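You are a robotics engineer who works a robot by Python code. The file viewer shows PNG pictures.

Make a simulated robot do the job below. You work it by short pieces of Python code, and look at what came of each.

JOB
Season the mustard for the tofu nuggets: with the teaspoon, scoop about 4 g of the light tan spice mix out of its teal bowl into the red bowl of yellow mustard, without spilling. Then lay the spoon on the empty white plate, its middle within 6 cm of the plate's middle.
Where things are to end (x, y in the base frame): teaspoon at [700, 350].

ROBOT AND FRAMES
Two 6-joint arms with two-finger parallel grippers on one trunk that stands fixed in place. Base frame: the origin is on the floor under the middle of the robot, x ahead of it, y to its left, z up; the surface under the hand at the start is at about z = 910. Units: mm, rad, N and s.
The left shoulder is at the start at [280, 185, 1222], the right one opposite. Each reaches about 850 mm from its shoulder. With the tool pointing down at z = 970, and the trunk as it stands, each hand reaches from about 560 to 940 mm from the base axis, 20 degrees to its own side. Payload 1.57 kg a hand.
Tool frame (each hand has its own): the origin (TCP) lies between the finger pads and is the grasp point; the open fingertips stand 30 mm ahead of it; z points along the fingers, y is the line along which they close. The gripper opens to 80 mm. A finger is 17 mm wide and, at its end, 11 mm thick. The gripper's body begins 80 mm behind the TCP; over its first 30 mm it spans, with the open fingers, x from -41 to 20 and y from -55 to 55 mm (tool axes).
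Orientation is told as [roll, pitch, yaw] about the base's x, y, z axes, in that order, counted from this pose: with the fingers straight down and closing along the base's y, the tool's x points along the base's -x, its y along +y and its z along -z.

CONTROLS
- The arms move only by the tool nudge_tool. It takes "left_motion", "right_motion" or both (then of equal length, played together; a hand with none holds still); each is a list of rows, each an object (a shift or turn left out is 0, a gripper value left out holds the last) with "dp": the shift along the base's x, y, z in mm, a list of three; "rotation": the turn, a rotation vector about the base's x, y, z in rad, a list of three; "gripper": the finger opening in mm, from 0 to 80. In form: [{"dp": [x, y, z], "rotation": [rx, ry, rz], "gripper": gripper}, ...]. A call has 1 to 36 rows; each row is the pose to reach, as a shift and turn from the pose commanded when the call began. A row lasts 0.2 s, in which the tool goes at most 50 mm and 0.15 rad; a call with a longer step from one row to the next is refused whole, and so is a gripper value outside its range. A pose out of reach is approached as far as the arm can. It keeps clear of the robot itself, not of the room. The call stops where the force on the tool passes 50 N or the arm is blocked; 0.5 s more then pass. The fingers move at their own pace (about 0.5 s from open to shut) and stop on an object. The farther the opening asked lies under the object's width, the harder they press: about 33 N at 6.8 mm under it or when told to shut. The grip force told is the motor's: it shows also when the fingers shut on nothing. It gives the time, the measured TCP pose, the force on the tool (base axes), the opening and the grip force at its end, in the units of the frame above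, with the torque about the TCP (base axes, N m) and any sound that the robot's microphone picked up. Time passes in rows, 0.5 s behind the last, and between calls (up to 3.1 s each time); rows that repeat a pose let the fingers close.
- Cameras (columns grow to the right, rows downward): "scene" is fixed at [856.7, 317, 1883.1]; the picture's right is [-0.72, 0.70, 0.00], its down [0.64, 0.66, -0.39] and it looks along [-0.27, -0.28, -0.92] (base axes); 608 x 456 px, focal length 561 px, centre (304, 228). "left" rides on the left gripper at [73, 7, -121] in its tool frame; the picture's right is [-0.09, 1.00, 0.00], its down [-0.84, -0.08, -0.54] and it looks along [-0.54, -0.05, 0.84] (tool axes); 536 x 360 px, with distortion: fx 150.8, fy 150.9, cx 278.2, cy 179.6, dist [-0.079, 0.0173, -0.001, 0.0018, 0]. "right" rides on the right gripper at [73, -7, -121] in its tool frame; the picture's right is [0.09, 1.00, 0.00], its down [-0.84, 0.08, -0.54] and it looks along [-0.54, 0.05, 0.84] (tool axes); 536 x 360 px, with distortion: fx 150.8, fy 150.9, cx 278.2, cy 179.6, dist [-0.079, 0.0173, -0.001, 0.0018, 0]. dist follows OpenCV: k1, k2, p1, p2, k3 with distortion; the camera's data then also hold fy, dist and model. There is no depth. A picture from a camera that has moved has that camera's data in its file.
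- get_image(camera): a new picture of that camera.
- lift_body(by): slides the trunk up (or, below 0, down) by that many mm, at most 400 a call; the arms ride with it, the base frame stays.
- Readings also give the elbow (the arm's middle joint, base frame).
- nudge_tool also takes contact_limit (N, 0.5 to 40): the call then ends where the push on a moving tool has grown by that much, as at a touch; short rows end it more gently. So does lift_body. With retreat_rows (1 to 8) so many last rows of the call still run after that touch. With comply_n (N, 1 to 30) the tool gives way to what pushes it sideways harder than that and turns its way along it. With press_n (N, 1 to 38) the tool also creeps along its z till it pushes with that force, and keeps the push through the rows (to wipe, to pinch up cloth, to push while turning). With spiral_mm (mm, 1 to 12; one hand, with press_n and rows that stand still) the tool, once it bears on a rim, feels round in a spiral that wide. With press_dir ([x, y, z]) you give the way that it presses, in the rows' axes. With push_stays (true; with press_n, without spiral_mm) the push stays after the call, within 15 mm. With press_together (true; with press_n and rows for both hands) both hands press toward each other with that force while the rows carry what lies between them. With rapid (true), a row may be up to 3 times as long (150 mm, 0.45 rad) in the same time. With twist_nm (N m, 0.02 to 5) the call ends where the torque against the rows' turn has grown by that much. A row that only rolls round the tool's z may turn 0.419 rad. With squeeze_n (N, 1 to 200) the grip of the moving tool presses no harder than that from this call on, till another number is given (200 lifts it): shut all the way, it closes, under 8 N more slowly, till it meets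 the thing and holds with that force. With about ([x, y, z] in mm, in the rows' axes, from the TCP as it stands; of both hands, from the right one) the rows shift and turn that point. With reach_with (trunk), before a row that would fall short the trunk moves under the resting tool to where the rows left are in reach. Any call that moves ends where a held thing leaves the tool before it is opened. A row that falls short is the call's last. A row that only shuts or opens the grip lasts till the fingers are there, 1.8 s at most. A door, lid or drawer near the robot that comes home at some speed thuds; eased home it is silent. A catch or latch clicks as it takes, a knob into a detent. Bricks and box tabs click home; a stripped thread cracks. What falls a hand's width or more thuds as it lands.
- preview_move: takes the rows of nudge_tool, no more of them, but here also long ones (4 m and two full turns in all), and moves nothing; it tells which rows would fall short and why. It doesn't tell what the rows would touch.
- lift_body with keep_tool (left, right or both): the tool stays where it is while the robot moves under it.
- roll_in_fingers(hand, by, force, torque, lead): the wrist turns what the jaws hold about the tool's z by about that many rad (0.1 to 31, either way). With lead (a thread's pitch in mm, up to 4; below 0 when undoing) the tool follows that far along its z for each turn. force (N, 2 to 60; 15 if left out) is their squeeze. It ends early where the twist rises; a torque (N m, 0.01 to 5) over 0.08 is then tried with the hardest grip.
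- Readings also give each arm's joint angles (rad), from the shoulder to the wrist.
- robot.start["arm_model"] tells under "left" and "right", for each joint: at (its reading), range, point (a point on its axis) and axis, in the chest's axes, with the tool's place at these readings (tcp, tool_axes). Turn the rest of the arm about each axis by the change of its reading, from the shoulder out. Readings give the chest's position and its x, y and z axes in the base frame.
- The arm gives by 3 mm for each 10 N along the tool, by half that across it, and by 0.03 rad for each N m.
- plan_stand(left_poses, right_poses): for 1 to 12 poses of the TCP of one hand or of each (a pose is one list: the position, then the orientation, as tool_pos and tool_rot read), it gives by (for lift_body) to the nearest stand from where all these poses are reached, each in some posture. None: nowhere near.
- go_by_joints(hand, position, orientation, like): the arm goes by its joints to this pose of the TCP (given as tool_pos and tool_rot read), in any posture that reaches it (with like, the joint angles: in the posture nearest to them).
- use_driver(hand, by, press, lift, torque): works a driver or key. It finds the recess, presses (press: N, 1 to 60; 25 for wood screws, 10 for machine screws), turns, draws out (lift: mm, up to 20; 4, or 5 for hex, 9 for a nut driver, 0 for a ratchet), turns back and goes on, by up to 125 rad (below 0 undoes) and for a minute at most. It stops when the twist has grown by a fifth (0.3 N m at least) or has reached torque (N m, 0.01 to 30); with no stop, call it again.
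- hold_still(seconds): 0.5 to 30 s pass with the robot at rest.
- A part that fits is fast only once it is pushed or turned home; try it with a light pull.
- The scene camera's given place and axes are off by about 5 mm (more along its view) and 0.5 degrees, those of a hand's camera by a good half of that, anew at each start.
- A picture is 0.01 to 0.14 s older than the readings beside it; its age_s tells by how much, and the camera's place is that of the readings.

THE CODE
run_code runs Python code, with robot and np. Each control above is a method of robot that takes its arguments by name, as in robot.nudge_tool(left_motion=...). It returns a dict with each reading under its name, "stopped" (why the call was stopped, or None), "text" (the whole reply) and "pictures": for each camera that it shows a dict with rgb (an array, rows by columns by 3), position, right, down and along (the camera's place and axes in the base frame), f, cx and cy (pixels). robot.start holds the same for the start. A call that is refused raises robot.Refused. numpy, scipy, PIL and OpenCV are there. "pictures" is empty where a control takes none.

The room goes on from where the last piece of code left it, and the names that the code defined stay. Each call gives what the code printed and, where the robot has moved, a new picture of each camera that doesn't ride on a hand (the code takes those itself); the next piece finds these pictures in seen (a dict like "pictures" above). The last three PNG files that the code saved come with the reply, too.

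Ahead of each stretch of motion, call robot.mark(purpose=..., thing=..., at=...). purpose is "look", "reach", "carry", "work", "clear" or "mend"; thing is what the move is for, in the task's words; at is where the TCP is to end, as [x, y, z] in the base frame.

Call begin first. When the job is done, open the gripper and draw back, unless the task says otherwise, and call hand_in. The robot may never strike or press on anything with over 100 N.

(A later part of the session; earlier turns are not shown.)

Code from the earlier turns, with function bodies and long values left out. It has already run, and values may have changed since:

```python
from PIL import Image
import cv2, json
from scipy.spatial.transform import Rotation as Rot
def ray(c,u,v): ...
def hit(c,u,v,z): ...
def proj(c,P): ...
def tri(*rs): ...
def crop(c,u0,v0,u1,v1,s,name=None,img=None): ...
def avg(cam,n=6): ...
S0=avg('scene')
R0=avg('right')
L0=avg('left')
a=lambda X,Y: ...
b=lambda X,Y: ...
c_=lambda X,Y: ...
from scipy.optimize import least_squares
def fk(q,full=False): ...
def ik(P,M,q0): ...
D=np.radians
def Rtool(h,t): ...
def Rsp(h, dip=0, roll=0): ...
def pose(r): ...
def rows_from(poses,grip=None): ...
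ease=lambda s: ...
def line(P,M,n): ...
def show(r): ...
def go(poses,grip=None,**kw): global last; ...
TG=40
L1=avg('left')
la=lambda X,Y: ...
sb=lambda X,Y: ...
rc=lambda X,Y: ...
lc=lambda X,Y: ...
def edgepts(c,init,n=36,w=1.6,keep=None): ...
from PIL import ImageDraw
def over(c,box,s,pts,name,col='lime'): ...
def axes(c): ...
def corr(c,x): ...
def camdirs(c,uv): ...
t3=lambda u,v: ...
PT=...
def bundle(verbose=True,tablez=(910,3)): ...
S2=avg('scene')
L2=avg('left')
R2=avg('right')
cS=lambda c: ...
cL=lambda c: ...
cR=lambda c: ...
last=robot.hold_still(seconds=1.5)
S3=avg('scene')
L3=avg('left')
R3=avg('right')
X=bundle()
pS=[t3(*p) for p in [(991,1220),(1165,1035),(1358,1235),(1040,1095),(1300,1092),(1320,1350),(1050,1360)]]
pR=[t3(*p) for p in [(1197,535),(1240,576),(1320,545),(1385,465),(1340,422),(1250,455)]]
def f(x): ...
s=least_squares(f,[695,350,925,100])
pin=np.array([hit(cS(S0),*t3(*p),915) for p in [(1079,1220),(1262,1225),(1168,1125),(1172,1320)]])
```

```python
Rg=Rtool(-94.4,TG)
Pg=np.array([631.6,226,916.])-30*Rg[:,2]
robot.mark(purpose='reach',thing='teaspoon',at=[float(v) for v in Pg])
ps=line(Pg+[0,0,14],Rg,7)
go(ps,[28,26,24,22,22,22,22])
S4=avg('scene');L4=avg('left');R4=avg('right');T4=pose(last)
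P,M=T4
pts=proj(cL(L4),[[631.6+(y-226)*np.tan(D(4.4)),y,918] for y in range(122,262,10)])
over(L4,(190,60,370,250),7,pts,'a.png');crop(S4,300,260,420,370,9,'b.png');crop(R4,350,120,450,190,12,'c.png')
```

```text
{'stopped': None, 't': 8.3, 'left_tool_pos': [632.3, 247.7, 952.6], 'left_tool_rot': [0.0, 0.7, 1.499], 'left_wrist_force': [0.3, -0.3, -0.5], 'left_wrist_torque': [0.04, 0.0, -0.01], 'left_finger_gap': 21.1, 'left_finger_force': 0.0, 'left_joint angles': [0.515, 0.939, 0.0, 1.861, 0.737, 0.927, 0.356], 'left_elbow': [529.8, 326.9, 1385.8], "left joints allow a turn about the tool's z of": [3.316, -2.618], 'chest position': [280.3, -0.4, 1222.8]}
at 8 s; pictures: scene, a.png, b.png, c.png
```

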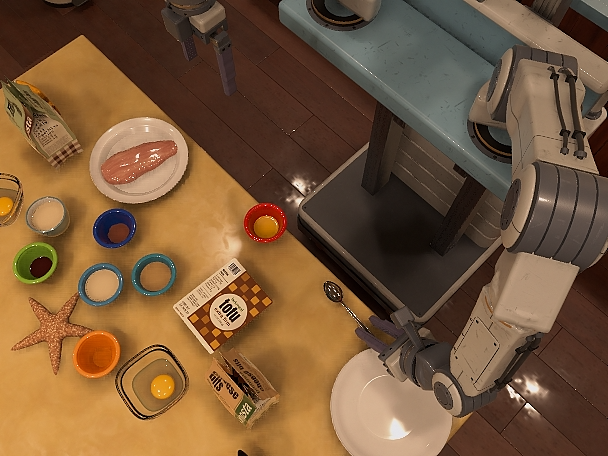

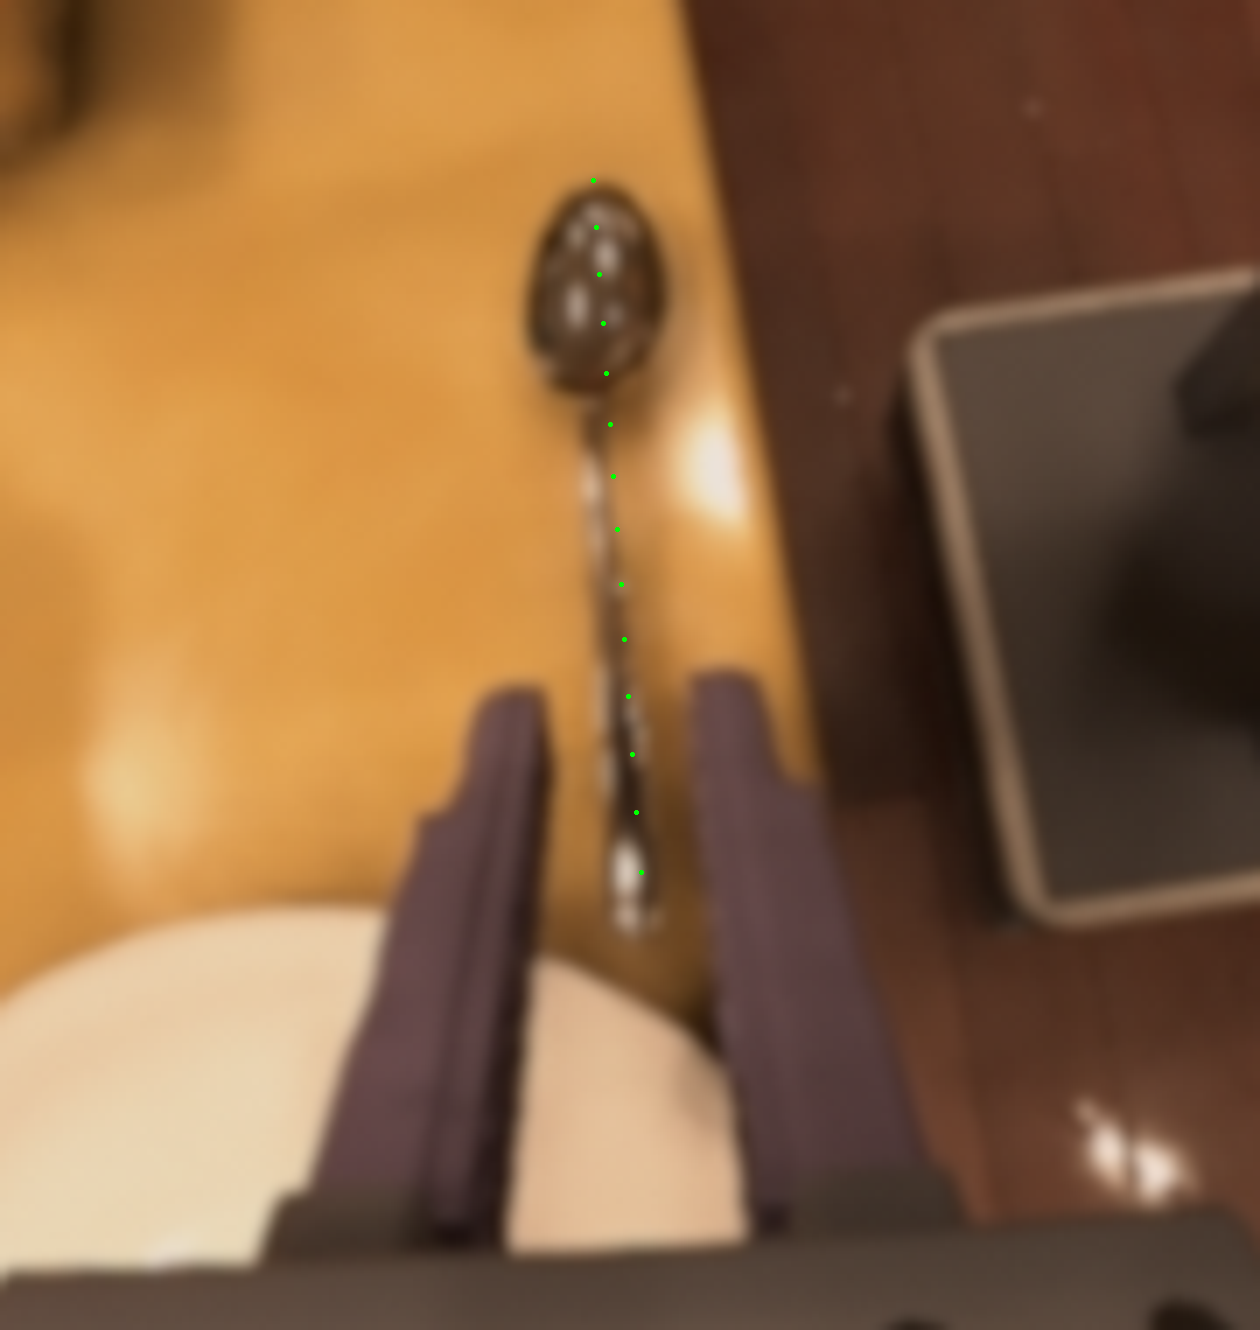

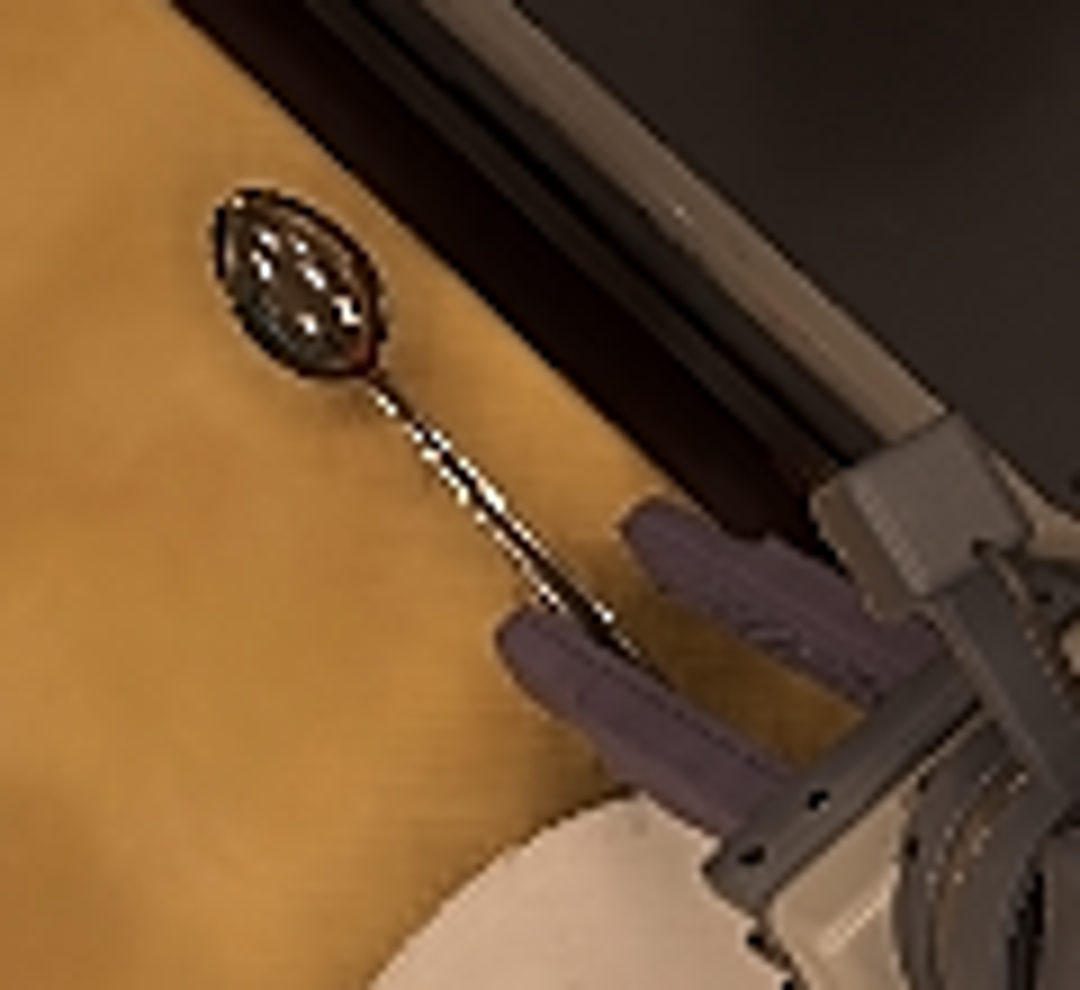

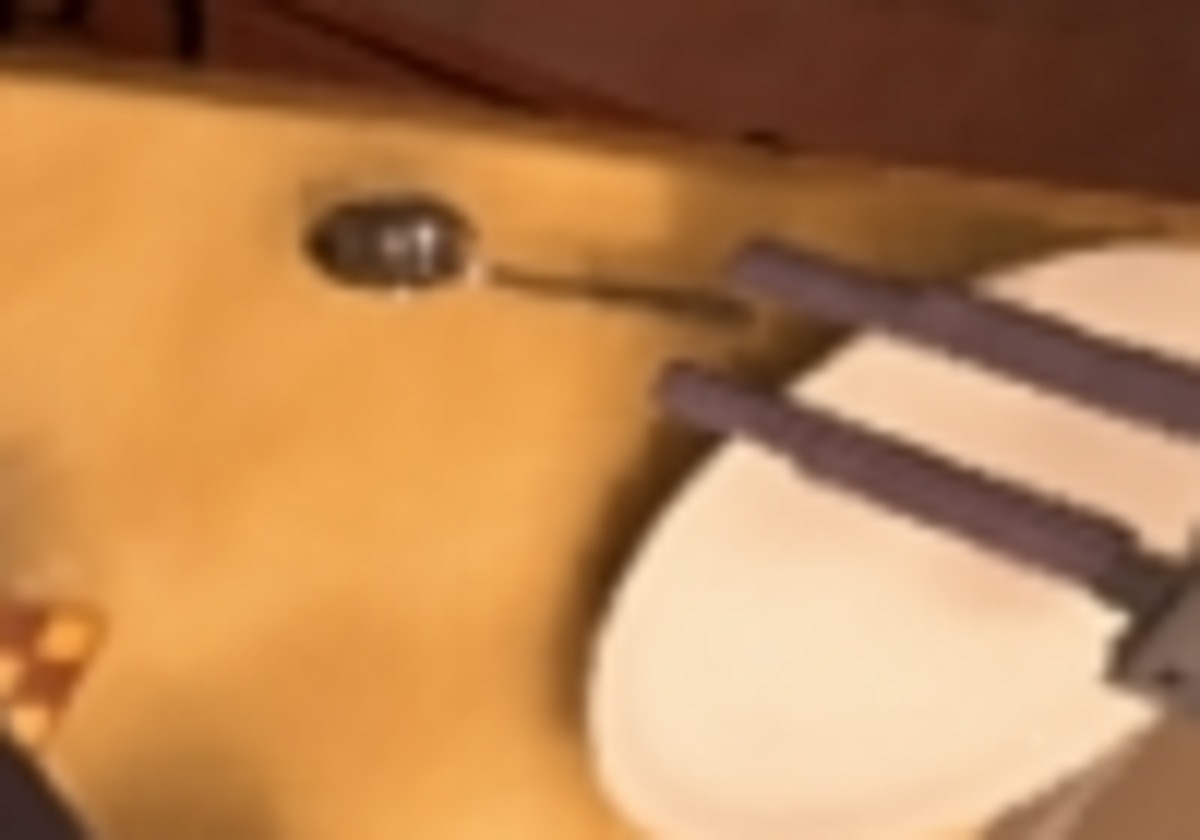

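```python
def ortho(c,O,h,z,x0=-150,x1=10,w=22,s=10):
    hv=np.array([np.cos(D(h)),np.sin(D(h)),0]);lv=np.array([-hv[1],hv[0],0])
    xs=np.arange(x0,x1,1/s);ys=np.arange(w,-w,-1/s);XX,YY=np.meshgrid(xs,ys)
    Pw=np.array([O[0],O[1],z])+XX.reshape(-1,1)*hv+YY.reshape(-1,1)*lv
    uv=(proj(c,Pw)-.5).reshape(*XX.shape,2).astype(np.float32)
    im=Image.fromarray(cv2.remap(c['rgb'],uv[...,0],uv[...,1],cv2.INTER_CUBIC));d=ImageDraw.Draw(im)
    for x in range(x0,x1,10):
        for y in(-20,-10,0,10,20): d.ellipse([(x-x0)*s-1,(w-y)*s-1,(x-x0)*s+1,(w-y)*s+1],fill='lime')
    return im
def stack(ims,name):
    W=Image.new('RGB',(max(i.width for i in ims),sum(i.height for i in ims)));y=0
    for i in ims: W.paste(i,(0,y));y+=i.height
    W.save(name)
def side(ims,name):
    W=Image.new('RGB',(sum(i.width for i in ims),max(i.height for i in ims)));y=0
    for i in ims: W.paste(i,(y,0));y+=i.width
    W.save(name)
cs=[cS(S4),cL(L4),cR(R3)]
stack([ortho(c,(623.3,122),-94.4,918) for c in cs],'a.png')
c0=[cS(S0),cL(L0),cR(R0)]
stack([ortho(c,(669.7,61),-90,918) for c in c0],'b.png')
for c in cs: print(Rsp(-94.4).T@(c['position']-[623.3,122,918]))
for c in c0: print(Rsp(-90).T@(c['position']-[669.7,61,918]))
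```

```text
[-212.92  219.94  965.54]
[-147.53   -6.14  174.59]
[310.79 -83.89 431.38]
[-256.41  189.23  965.54]
[-205.18 -201.96  417.06]
[ 242.54 -153.98  431.58]
at 8 s; pictures: a.png, b.png
```

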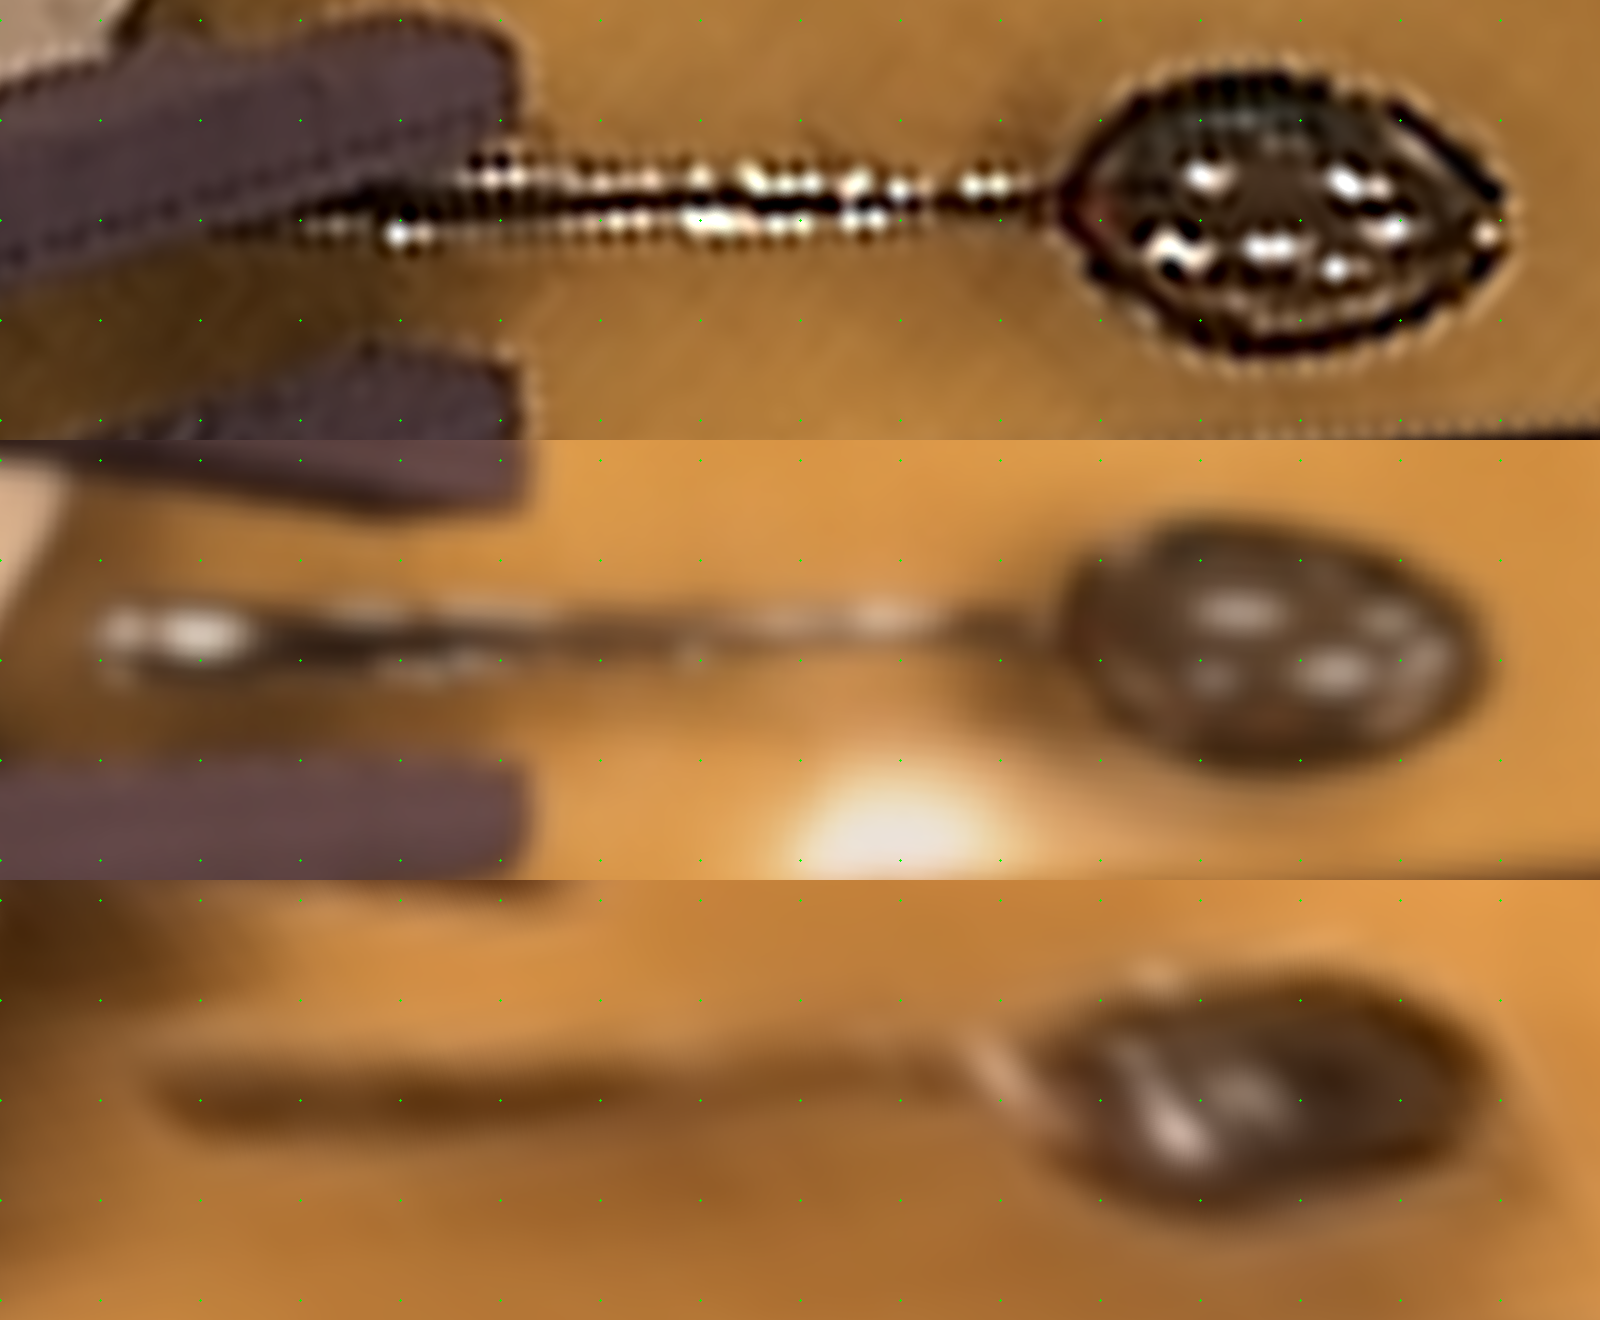

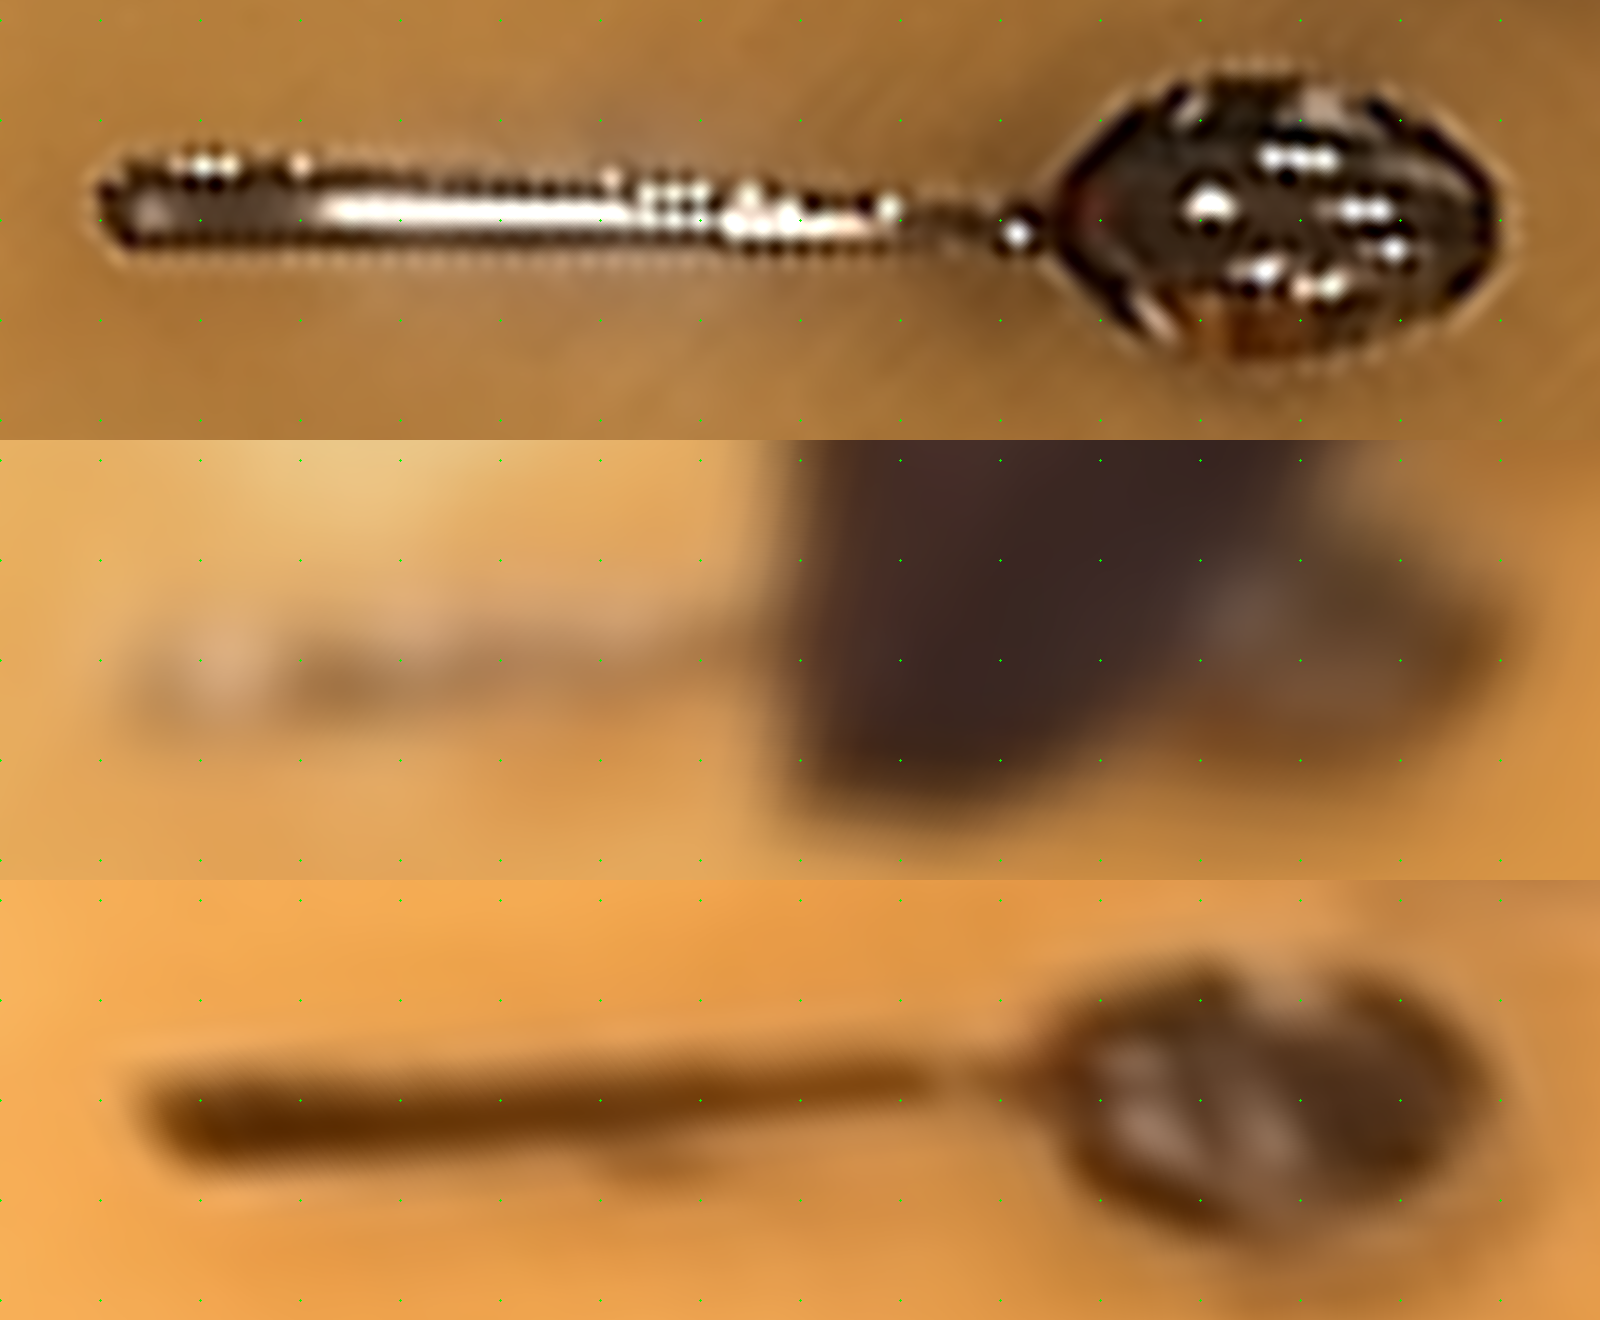

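```python
Rg=Rsp(-93.5,0,-8)@Rsp(-93.5).T@Rtool(-93.5,TG)
tipP=lambda z:np.array([631.8,209,z])-30*Rg[:,2]
robot.mark(purpose='reach',thing='teaspoon',at=[float(v) for v in tipP(916.5)])
ps=line(tipP(920.5),Rg,6)+[(tipP(z),Rg) for z in np.arange(919.5,911.9,-0.9)]
go(ps,16,contact_limit=3)
P,M=pose(last);print('tips',P+30*M[:,2])
L5=avg('left');crop(L5,190,60,370,250,6,'a.png')
```

```text
{'stopped': "stopped in row 12 (left hand): the force on the tool changed by as much as was asked; the commanded pose now lies on the row's line, as far along as the tool got", 't': 11.3, 'left_tool_pos': [638.8, 227.2, 939.5], 'left_tool_rot': [0.185, 0.692, 1.623], 'left_wrist_force': [0.8, -1.1, 1.6], 'left_wrist_torque': [-0.04, -0.07, 0.02], 'left_finger_gap': 16.2, 'left_finger_force': 0.1, 'left_joint angles': [0.442, 0.998, 0.0, 1.777, 0.667, 0.974, 0.564], 'left_elbow': [546.8, 310.9, 1369.1], "left joints allow a turn about the tool's z of": [3.491, -2.443], 'chest position': [280.3, -0.4, 1222.8]}
tips [634.27 208.12 916.8 ]
at 11 s; pictures: scene, a.png
```

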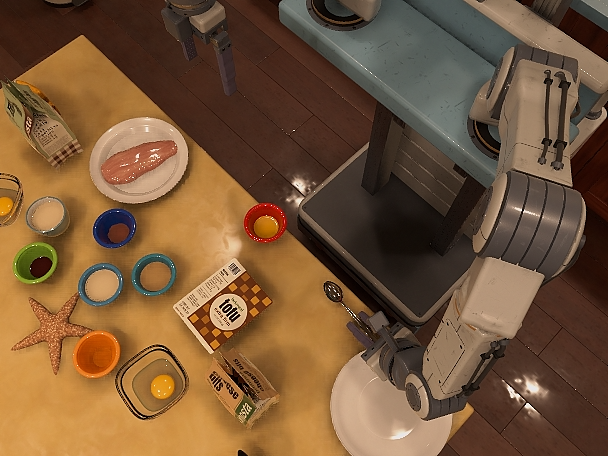

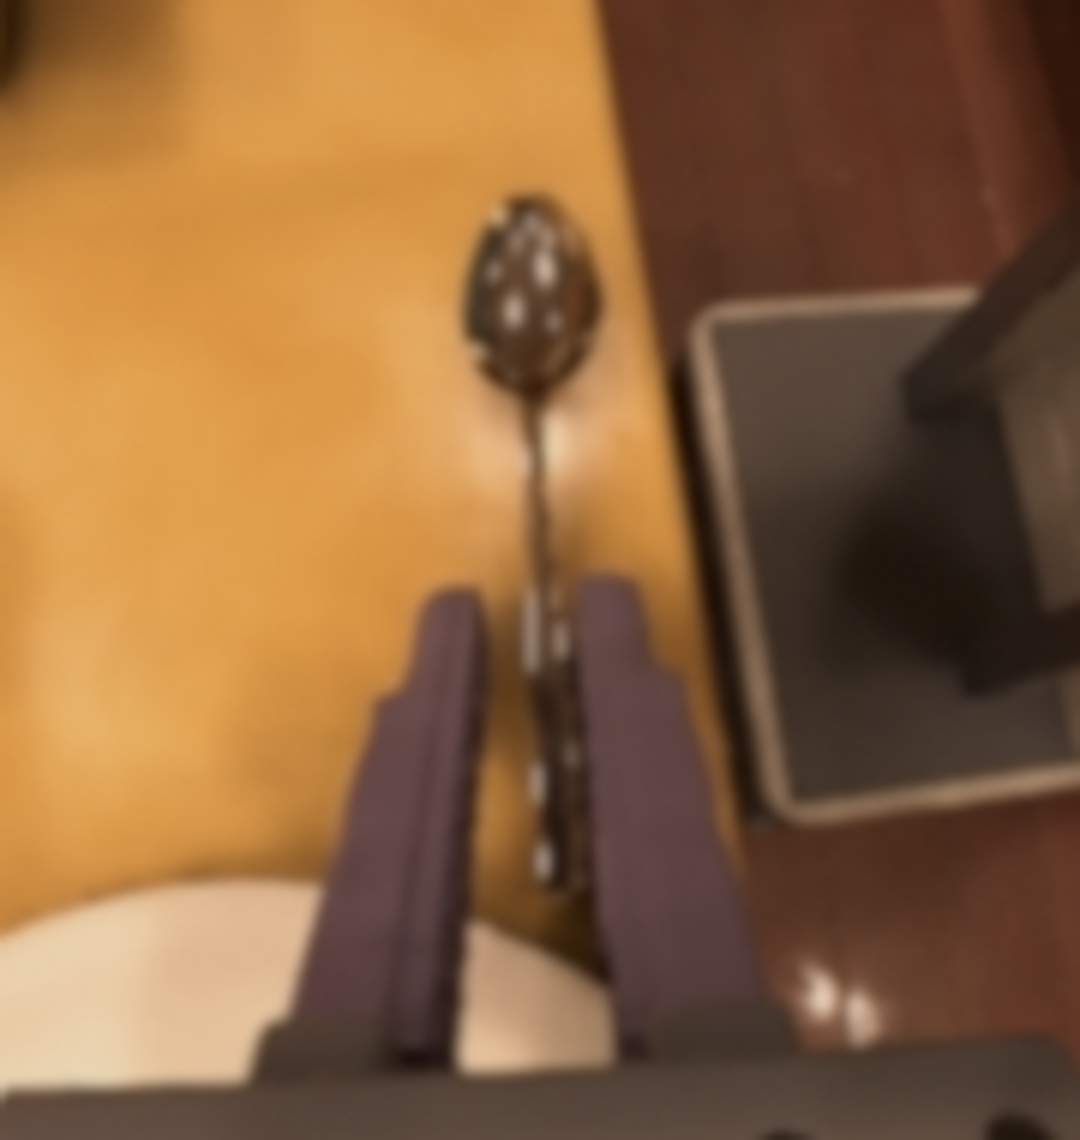

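```python
P,M=pose(last)
go([(P+[-1.0,0,0.5],M),(P+[-1.8,0,0.5],M),(P+[-1.8,0,0.5],M)],[16,0,0],squeeze_n=25)
P,M=pose(last);print('tips',P+30*M[:,2])
L6=avg('left');S6=avg('scene');R6=avg('right');T6=pose(last);crop(L6,190,60,370,250,6,'a.png')
stack([ortho(c,(623.3,122),-94.4,918) for c in [cS(S6),cL(L6),cR(R6)]],'b.png')
```

```text
{'stopped': None, 't': 12.4, 'left_tool_pos': [635.0, 226.8, 941.1], 'left_tool_rot': [0.183, 0.692, 1.623], 'left_wrist_force': [0.8, -0.4, 1.0], 'left_wrist_torque': [0.02, 0.0, 0.04], 'left_finger_gap': 6.1, 'left_finger_force': 26.1, 'left_joint angles': [0.442, 0.991, 0.0, 1.791, 0.67, 0.967, 0.557], 'left_elbow': [547.5, 309.7, 1371.0], "left joints allow a turn about the tool's z of": [3.491, -2.443], 'chest position': [280.3, -0.4, 1222.8]}
tips [630.53 207.72 918.39]
at 12 s; pictures: scene, a.png, b.png
```

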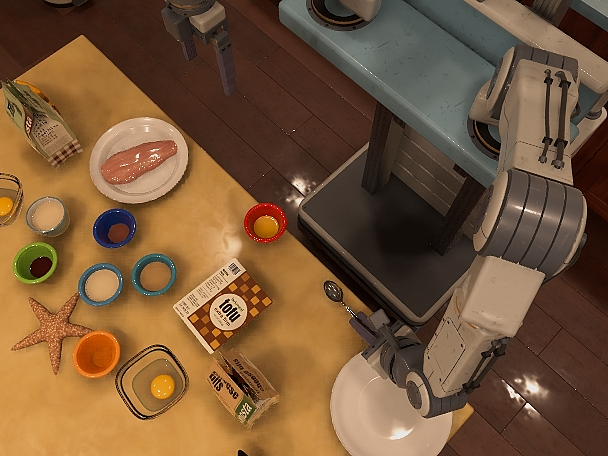

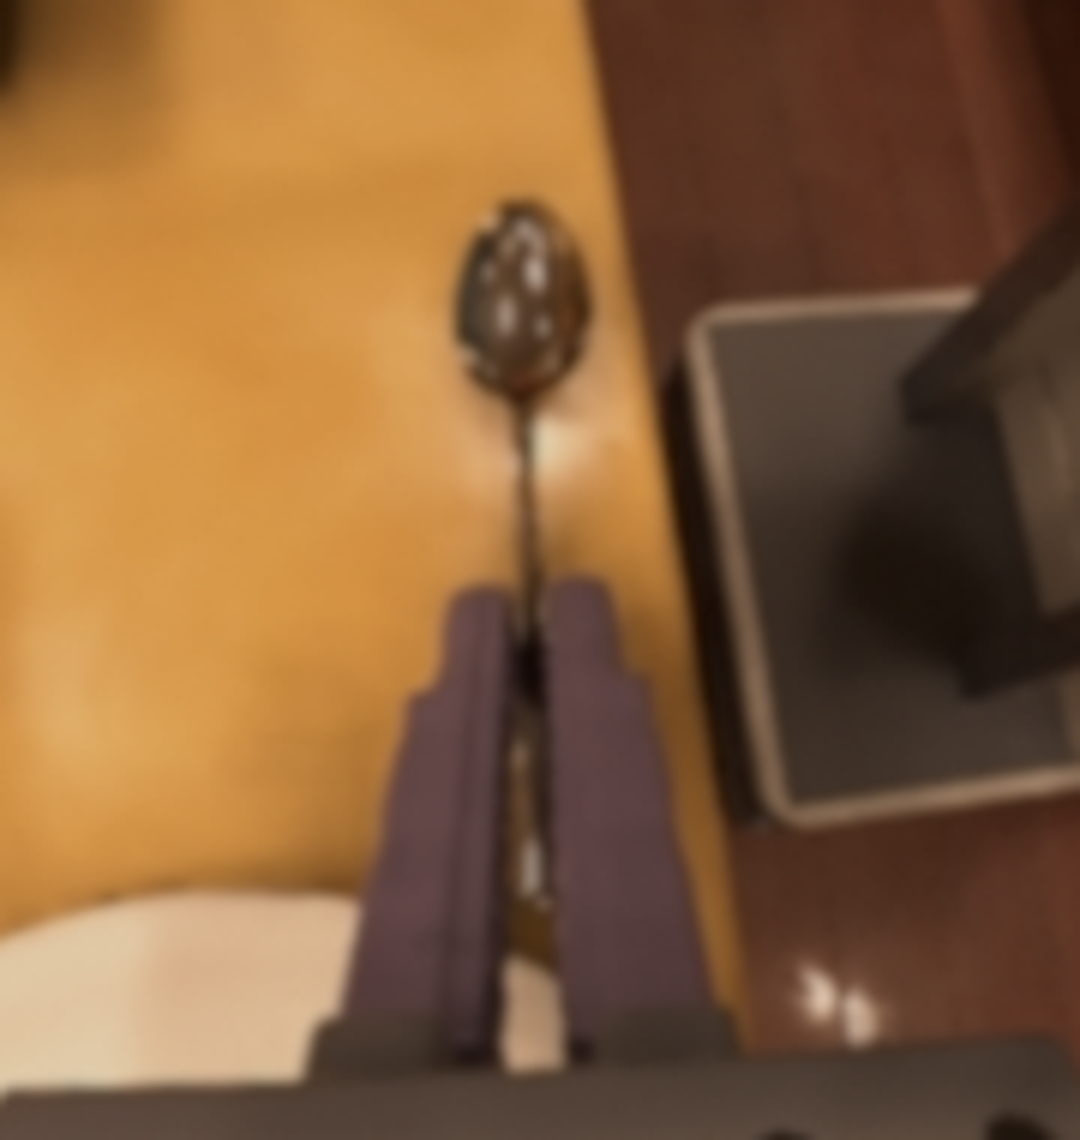

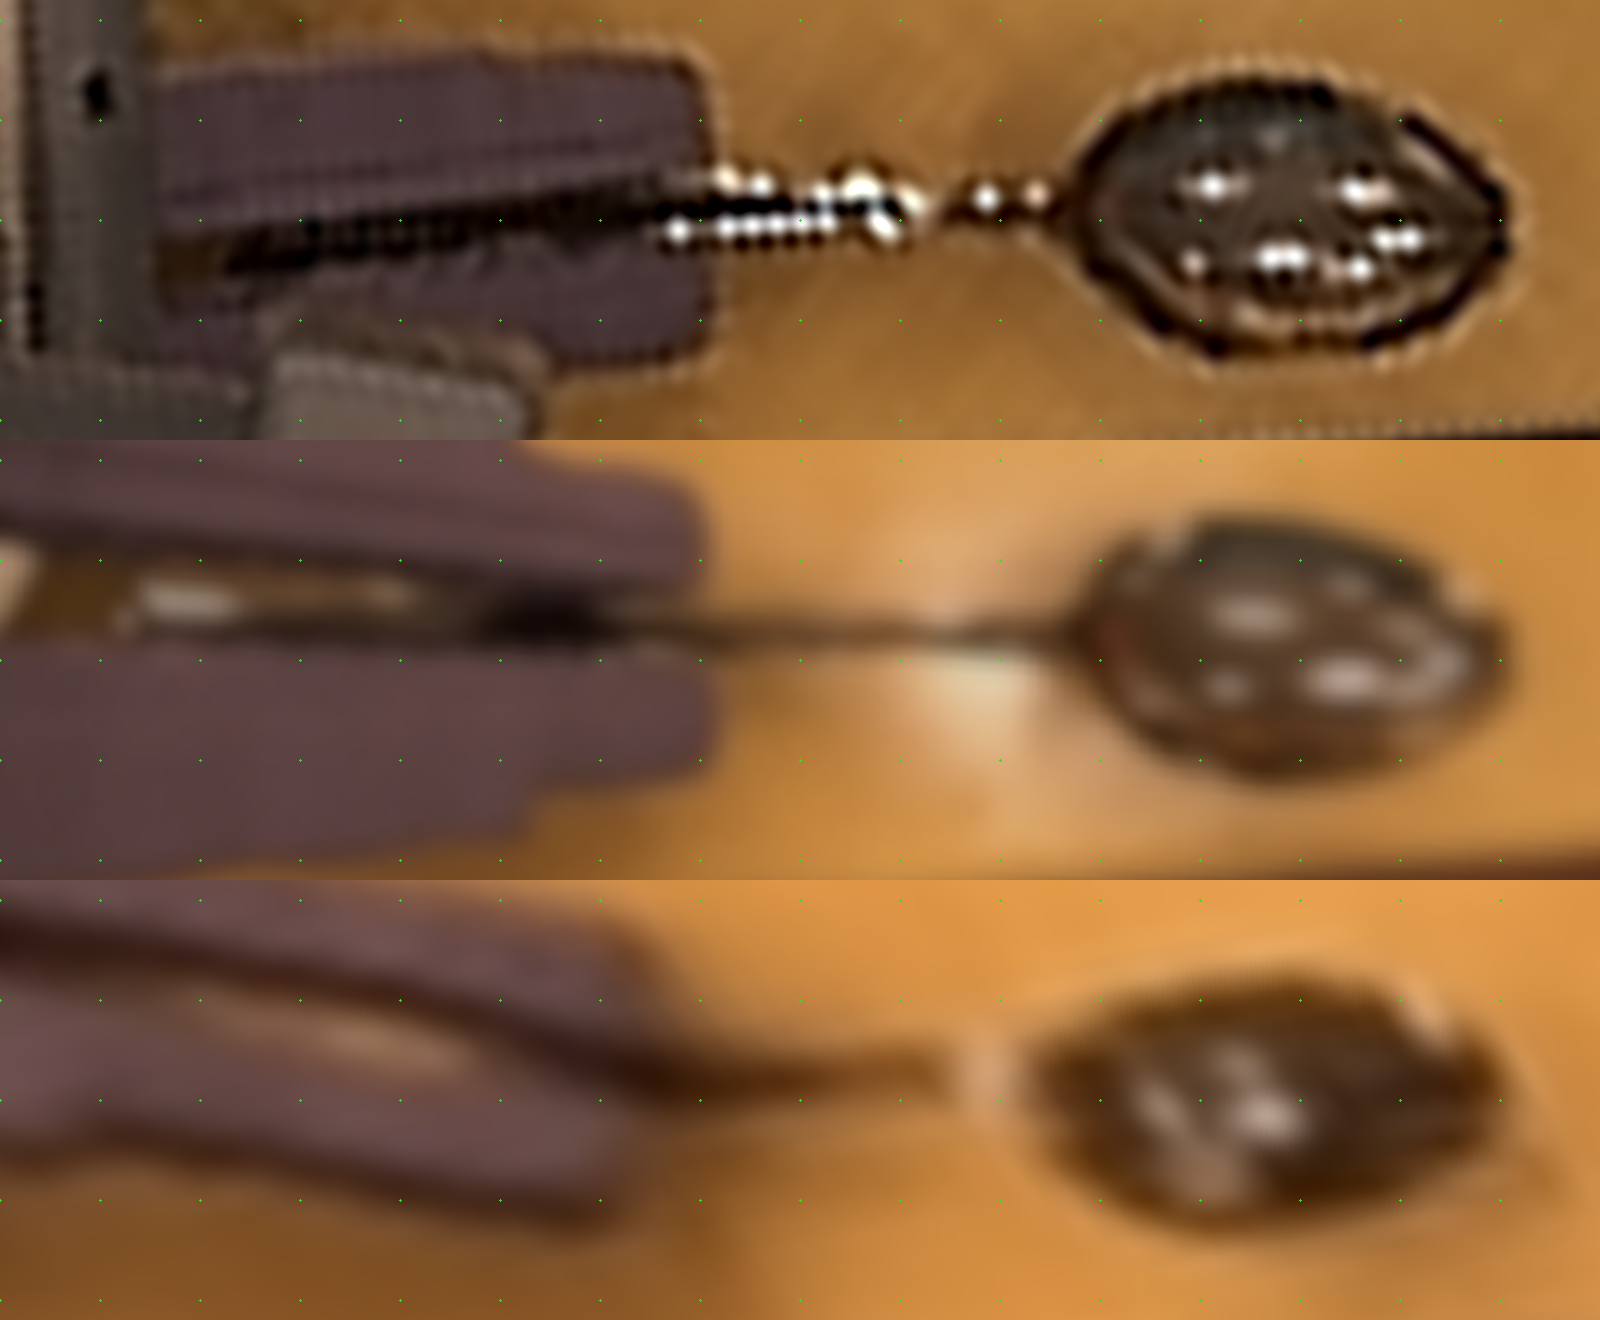

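```python
print('bag base',hit(cL(L1),*t3(545,452),910),hit(cL(L1),*t3(543,622),910))
print('bag top',tri(ray(cL(L1),*t3(0,253)),ray(cS(S0),*t3(615,1130))))
P,M=T6
Cw=np.array([623.3,122,919])+Rsp(-94.4)@[-21.5,0.4,0]
Ct=M.T@(Cw-P);Rt=M.T@Rsp(-94.4,2,-19)   # spoon in the tool frame
def tool_of(C,Rs):
    M=Rs@Rt.T;return np.array(C,float)-M@Ct,M
def spoon_of(T):
    P,M=T;return P+M@Ct,Rot.from_matrix(M@Rt).as_euler('ZYX',degrees=True)
def bez(cp,s):
    cp=[np.array(c,float) for c in cp]
    while len(cp)>1: cp=[p+(q-p)*s for p,q in zip(cp,cp[1:])]
    return cp[0]
def check(ps,every=2):
    q=np.array(last['left_joint angles']);Pp,Mp=pose(last)
    for i,(P,M) in enumerate(ps):
        q1,e=ik(P,M,q)
        if i%every==0 or i==len(ps)-1: print(i,q1,'e',round(e,1),'dq',round(abs(q1-q).max(),2),'step',round(np.linalg.norm(P-Pp),1),round(Rot.from_matrix(M@Mp.T).magnitude(),3),'tips',(P+30*M[:,2]).round(),'body',(P-95*M[:,2]).round(),'wrist',fk(q1,True)[2][5].round(),'cam',(P+M@[73,7,-121]).round())
        q=q1;Pp,Mp=P,M
C0,A0=spoon_of(pose(last));print(C0,A0,Ct)
A1=np.array([-60,30,0.]);C1=np.array([831,-89,975.])
ps=[]
for s in np.linspace(0,1,17)[1:]:
    e=ease(s);ps.append(tool_of(bez([C0,C0+[0,0,110],[700,0,1010],C1+[-20,25,45],C1],e),Rsp(*(A0+(A1-A0)*ease(e)**1.0*0.5+(A1-A0)*0.5*e**1.5))))
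check(ps)
print(robot.preview_move(left_motion=rows_from(ps))['text'])
```

```text
bag base [821.14 120.91 910.  ] [821.18 211.2  910.  ]
bag top (array([ 878.48,  113.82, 1035.24]), [10.2, 10.2])
[625.35 143.41 919.  ] [-94.4   2.  -19. ] [49.63  1.05 71.21]
0 [0.44 0.98 0.   1.79 0.66 0.97 0.56] e 0.0 dq 0.01 step 4.9 0.001 tips [631. 208. 923.] body [ 649.  287. 1018.] wrist [ 668.  370. 1116.] cam [ 649.  248. 1085.]
2 [0.43 0.89 0.   1.85 0.67 0.99 0.6 ] e 0.0 dq 0.06 step 18.6 0.016 tips [633. 201. 954.] body [ 650.  280. 1049.] wrist [ 667.  362. 1149.] cam [ 650.  240. 1116.]
4 [0.35 0.75 0.   1.94 0.74 0.93 0.68] e 0.0 dq 0.07 step 27.3 0.05 tips [648. 172. 990.] body [ 657.  247. 1090.] wrist [ 666.  324. 1193.] cam [ 657.  204. 1155.]
6 [0.17 0.63 0.   2.   0.84 0.78 0.85] e 0.0 dq 0.1 step 37.1 0.083 tips [ 680.  117. 1015.] body [ 676.  183. 1122.] wrist [ 672.  250. 1232.] cam [ 677.  134. 1182.]
8 [-0.07  0.6   0.    1.93  0.79  0.58  1.22] e 0.0 dq 0.22 step 39.7 0.094 tips [ 725.   55. 1026.] body [ 708.  104. 1139.] wrist [ 690.  156. 1257.] cam [ 712.   49. 1193.]
10 [-0.25  0.66  0.    1.75  0.45  0.5   1.78] e 0.0 dq 0.29 step 31.2 0.078 tips [ 767.    4. 1026.] body [ 742.   37. 1144.] wrist [ 716.   72. 1266.] cam [ 751.  -24. 1190.]
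12 [-0.35  0.75  0.    1.58  0.16  0.53  2.18] e 0.0 dq 0.16 step 17.7 0.048 tips [ 794.  -25. 1017.] body [ 765.   -4. 1137.] wrist [ 736.   18. 1261.] cam [ 778.  -69. 1178.]
14 [-0.39  0.81  0.    1.51  0.04  0.56  2.34] e 0.0 dq 0.05 step 7.1 0.019 tips [ 803.  -38. 1007.] body [ 773.  -22. 1127.] wrist [ 743.   -6. 1253.] cam [ 789.  -88. 1166.]
15 [-0.4   0.82  0.    1.5   0.03  0.56  2.36] e 0.0 dq 0.02 step 2.4 0.006 tips [ 803.  -39. 1005.] body [ 774.  -24. 1126.] wrist [ 744.   -9. 1251.] cam [ 789.  -90. 1164.]
every row is in reach
at 12 s; pictures: scene
```

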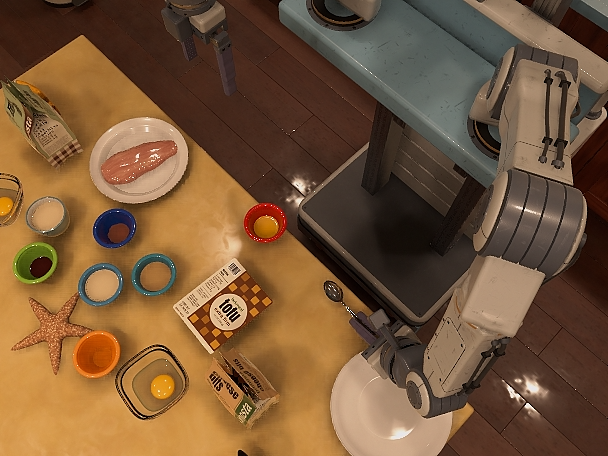

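```python
for h in(-60,-70,-80,-90):
    q=np.array([-0.4,0.82,0,1.5,0.03,0.56,2.36])
    for dip,z in[(55,935),(40,928),(25,930),(15,940),(5,958),(0,975)]:
        P,M=tool_of([834,-95,z],Rsp(h,dip,0));q,e=ik(P,M,q);print(h,dip,q,round(e,1),(P-95*M[:,2]).round(),fk(q,True)[2][5].round())
    for C,hh in [([760,-70,985],h),([690,-50,985],(h-95)/2),([626,-31,970],-95)]:
        P,M=tool_of(C,Rsp(hh,0,0));q,e=ik(P,M,q);print('   ',q,round(e,1),fk(q,True)[2][5].round())
```

```text
-60 55 [-0.53  1.28  0.    0.59 -0.24  1.4   2.54] 0.0 [ 813.  -92. 1107.] [ 810. -125. 1233.]
-60 40 [-0.46  1.    0.    1.23 -0.13  0.8   2.52] 0.0 [ 791.  -54. 1091.] [ 772.  -58. 1219.]
-60 25 [-0.38  0.9   0.    1.57  0.22  0.35  2.18] 0.0 [ 771.  -19. 1073.] [ 735.    5. 1195.]
-60 15 [-0.32  0.87  0.    1.73  1.2   0.22  1.18] 0.0 [ 759.    1. 1064.] [ 713.   43. 1177.]
-60 5 [-0.26  0.86  0.    1.85  2.    0.37  0.35] 0.0 [ 749.   18. 1059.] [ 694.   77. 1161.]
-60 0 [-0.23  0.85  0.    1.89  2.12  0.48  0.22] 0.0 [ 745.   25. 1063.] [ 685.   91. 1158.]
    [-0.2   0.72  0.    2.21  2.34  0.6  -0.07] 0.0 [ 611.  116. 1168.]
    [-0.04  0.71  0.    2.27  1.86  0.7  -0.05] 0.0 [ 604.  172. 1168.]
    [ 0.07  0.76  0.    2.23  1.47  0.76 -0.06] 0.0 [ 611.  207. 1153.]
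-70 55 [-0.53  1.23  0.    0.69 -0.26  1.3   2.39] 0.0 [ 814.  -89. 1107.] [ 805. -121. 1233.]
-70 40 [-0.44  1.01  0.    1.21 -0.1   0.79  2.3 ] 0.0 [ 799.  -47. 1091.] [ 779.  -48. 1219.]
-70 25 [-0.33  0.92  0.    1.5   0.35  0.43  1.85] 0.0 [ 785.   -9. 1073.] [ 754.   21. 1195.]
-70 15 [-0.26  0.91  0.    1.63  1.02  0.35  1.16] 0.0 [ 777.   12. 1064.] [ 739.   62. 1177.]
-70 5 [-0.19  0.91  0.    1.73  1.57  0.46  0.59] 0.0 [ 770.   31. 1059.] [ 726.   99. 1161.]
-70 0 [-0.16  0.9   0.    1.76  1.7   0.55  0.45] 0.0 [ 767.   39. 1063.] [ 720.  114. 1158.]
    [-0.12  0.76  0.    2.1   1.95  0.61  0.11] 0.0 [ 646.  139. 1168.]
    [-0.02  0.73  0.    2.19  1.69  0.7   0.04] 0.0 [ 624.  179. 1168.]
    [ 0.07  0.76  0.    2.23  1.47  0.76 -0.06] 0.0 [ 611.  207. 1153.]
-80 55 [-0.52  1.19  0.    0.77 -0.27  1.22  2.23] 0.0 [ 815.  -85. 1107.] [ 801. -115. 1233.]
-80 40 [-0.41  1.02  0.    1.18 -0.06  0.79  2.08] 0.0 [ 807.  -42. 1091.] [ 788.  -39. 1219.]
-80 25 [-0.3   0.96  0.    1.41  0.42  0.53  1.61] 0.0 [ 800.   -2. 1073.] [ 775.   33. 1195.]
-80 15 [-0.22  0.96  0.    1.51  0.88  0.5   1.13] 0.0 [ 796.   21. 1064.] [ 768.   76. 1177.]
-80 5 [-0.15  0.97  0.    1.57  1.25  0.59  0.74] 0.0 [ 793.   40. 1059.] [ 761.  114. 1161.]
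-80 0 [-0.11  0.96  0.    1.59  1.36  0.66  0.63] 0.0 [ 792.   48. 1063.] [ 758.  131. 1158.]
    [-0.07  0.81  0.    1.95  1.58  0.66  0.3 ] 0.0 [ 684.  156. 1168.]
    [-0.    0.75  0.    2.11  1.53  0.73  0.13] 0.0 [ 644.  184. 1168.]
    [ 0.07  0.76  0.    2.23  1.47  0.76 -0.06] 0.0 [ 611.  207. 1153.]
-90 55 [-0.52  1.16  0.    0.83 -0.28  1.14  2.07] 0.0 [ 817.  -82. 1107.] [ 798. -109. 1233.]
-90 40 [-0.4   1.05  0.    1.13 -0.02  0.81  1.86] 0.0 [ 817.  -38. 1091.] [ 798.  -32. 1219.]
-90 25 [-0.27  1.02  0.    1.29  0.43  0.65  1.42] 0.0 [ 817.    2. 1073.] [ 798.   41. 1195.]
-90 15 [-0.19  1.03  0.    1.35  0.76  0.66  1.08] 0.0 [ 817.   26. 1064.] [ 798.   85. 1177.]
-90 5 [-0.12  1.05  0.    1.37  1.02  0.75  0.82] 0.0 [ 817.   45. 1059.] [ 798.  124. 1161.]
-90 0 [-0.08  1.05  0.    1.38  1.11  0.82  0.74] 0.0 [ 817.   53. 1063.] [ 798.  141. 1158.]
    [-0.04  0.87  0.    1.77  1.29  0.77  0.45] 0.0 [ 724.  166. 1168.]
    [0.01 0.78 0.   2.03 1.38 0.76 0.2 ] 0.0 [ 665.  187. 1168.]
    [ 0.07  0.76  0.    2.23  1.47  0.76 -0.06] 0.0 [ 611.  207. 1153.]
at 12 s; pictures: none, as the robot has not moved
```

```python
H=-75
A1=np.array([H,40,0.]);C1=np.array([834.6,-95.4,972.])+Rsp(H)@[-14,0,0]
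ps=[]
for s in np.linspace(0,1,18)[1:]:
    e=ease(s);ps.append(tool_of(bez([C0,C0+[0,0,110],[700,0,1010],C1+[-15,25,40],C1],e),Rsp(*(A0+(A1-A0)*(0.5*ease(e)+0.5*e**1.5)))))
robot.mark(purpose='carry',thing='teaspoon to the teal bowl of spice mix',at=[float(v) for v in ps[-1][0]])
go(ps);print(ps[-1][0],spoon_of(pose(last)))
L7=avg('left');S7=avg('scene');R7=avg('right');T7=pose(last)
crop(L7,190,30,370,190,8,'a.png');crop(S7,115,235,215,335,12,'b.png');crop(R7,265,165,345,235,15,'c.png')
```

```text
{'stopped': None, 't': 16.2, 'left_tool_pos': [815.3, -30.8, 1041.2], 'left_tool_rot': [-0.15, 0.029, 1.712], 'left_wrist_force': [0.9, 0.2, -0.7], 'left_wrist_torque': [-0.03, 0.0, 0.01], 'left_finger_gap': 6.1, 'left_finger_force': 26.1, 'left_joint angles': [-0.405, 0.911, 0.0, 1.246, -0.072, 0.84, 2.162], 'left_elbow': [538.1, 74.4, 1394.8], "left joints allow a turn about the tool's z of": [5.061, -0.698], 'chest position': [280.4, -0.4, 1222.7]}
[ 814.31  -32.   1041.07] (array([832.08, -80.59, 972.1 ]), array([-74.86,  40.04,   0.01]))
at 16 s; pictures: scene, a.png, b.png, c.png
```

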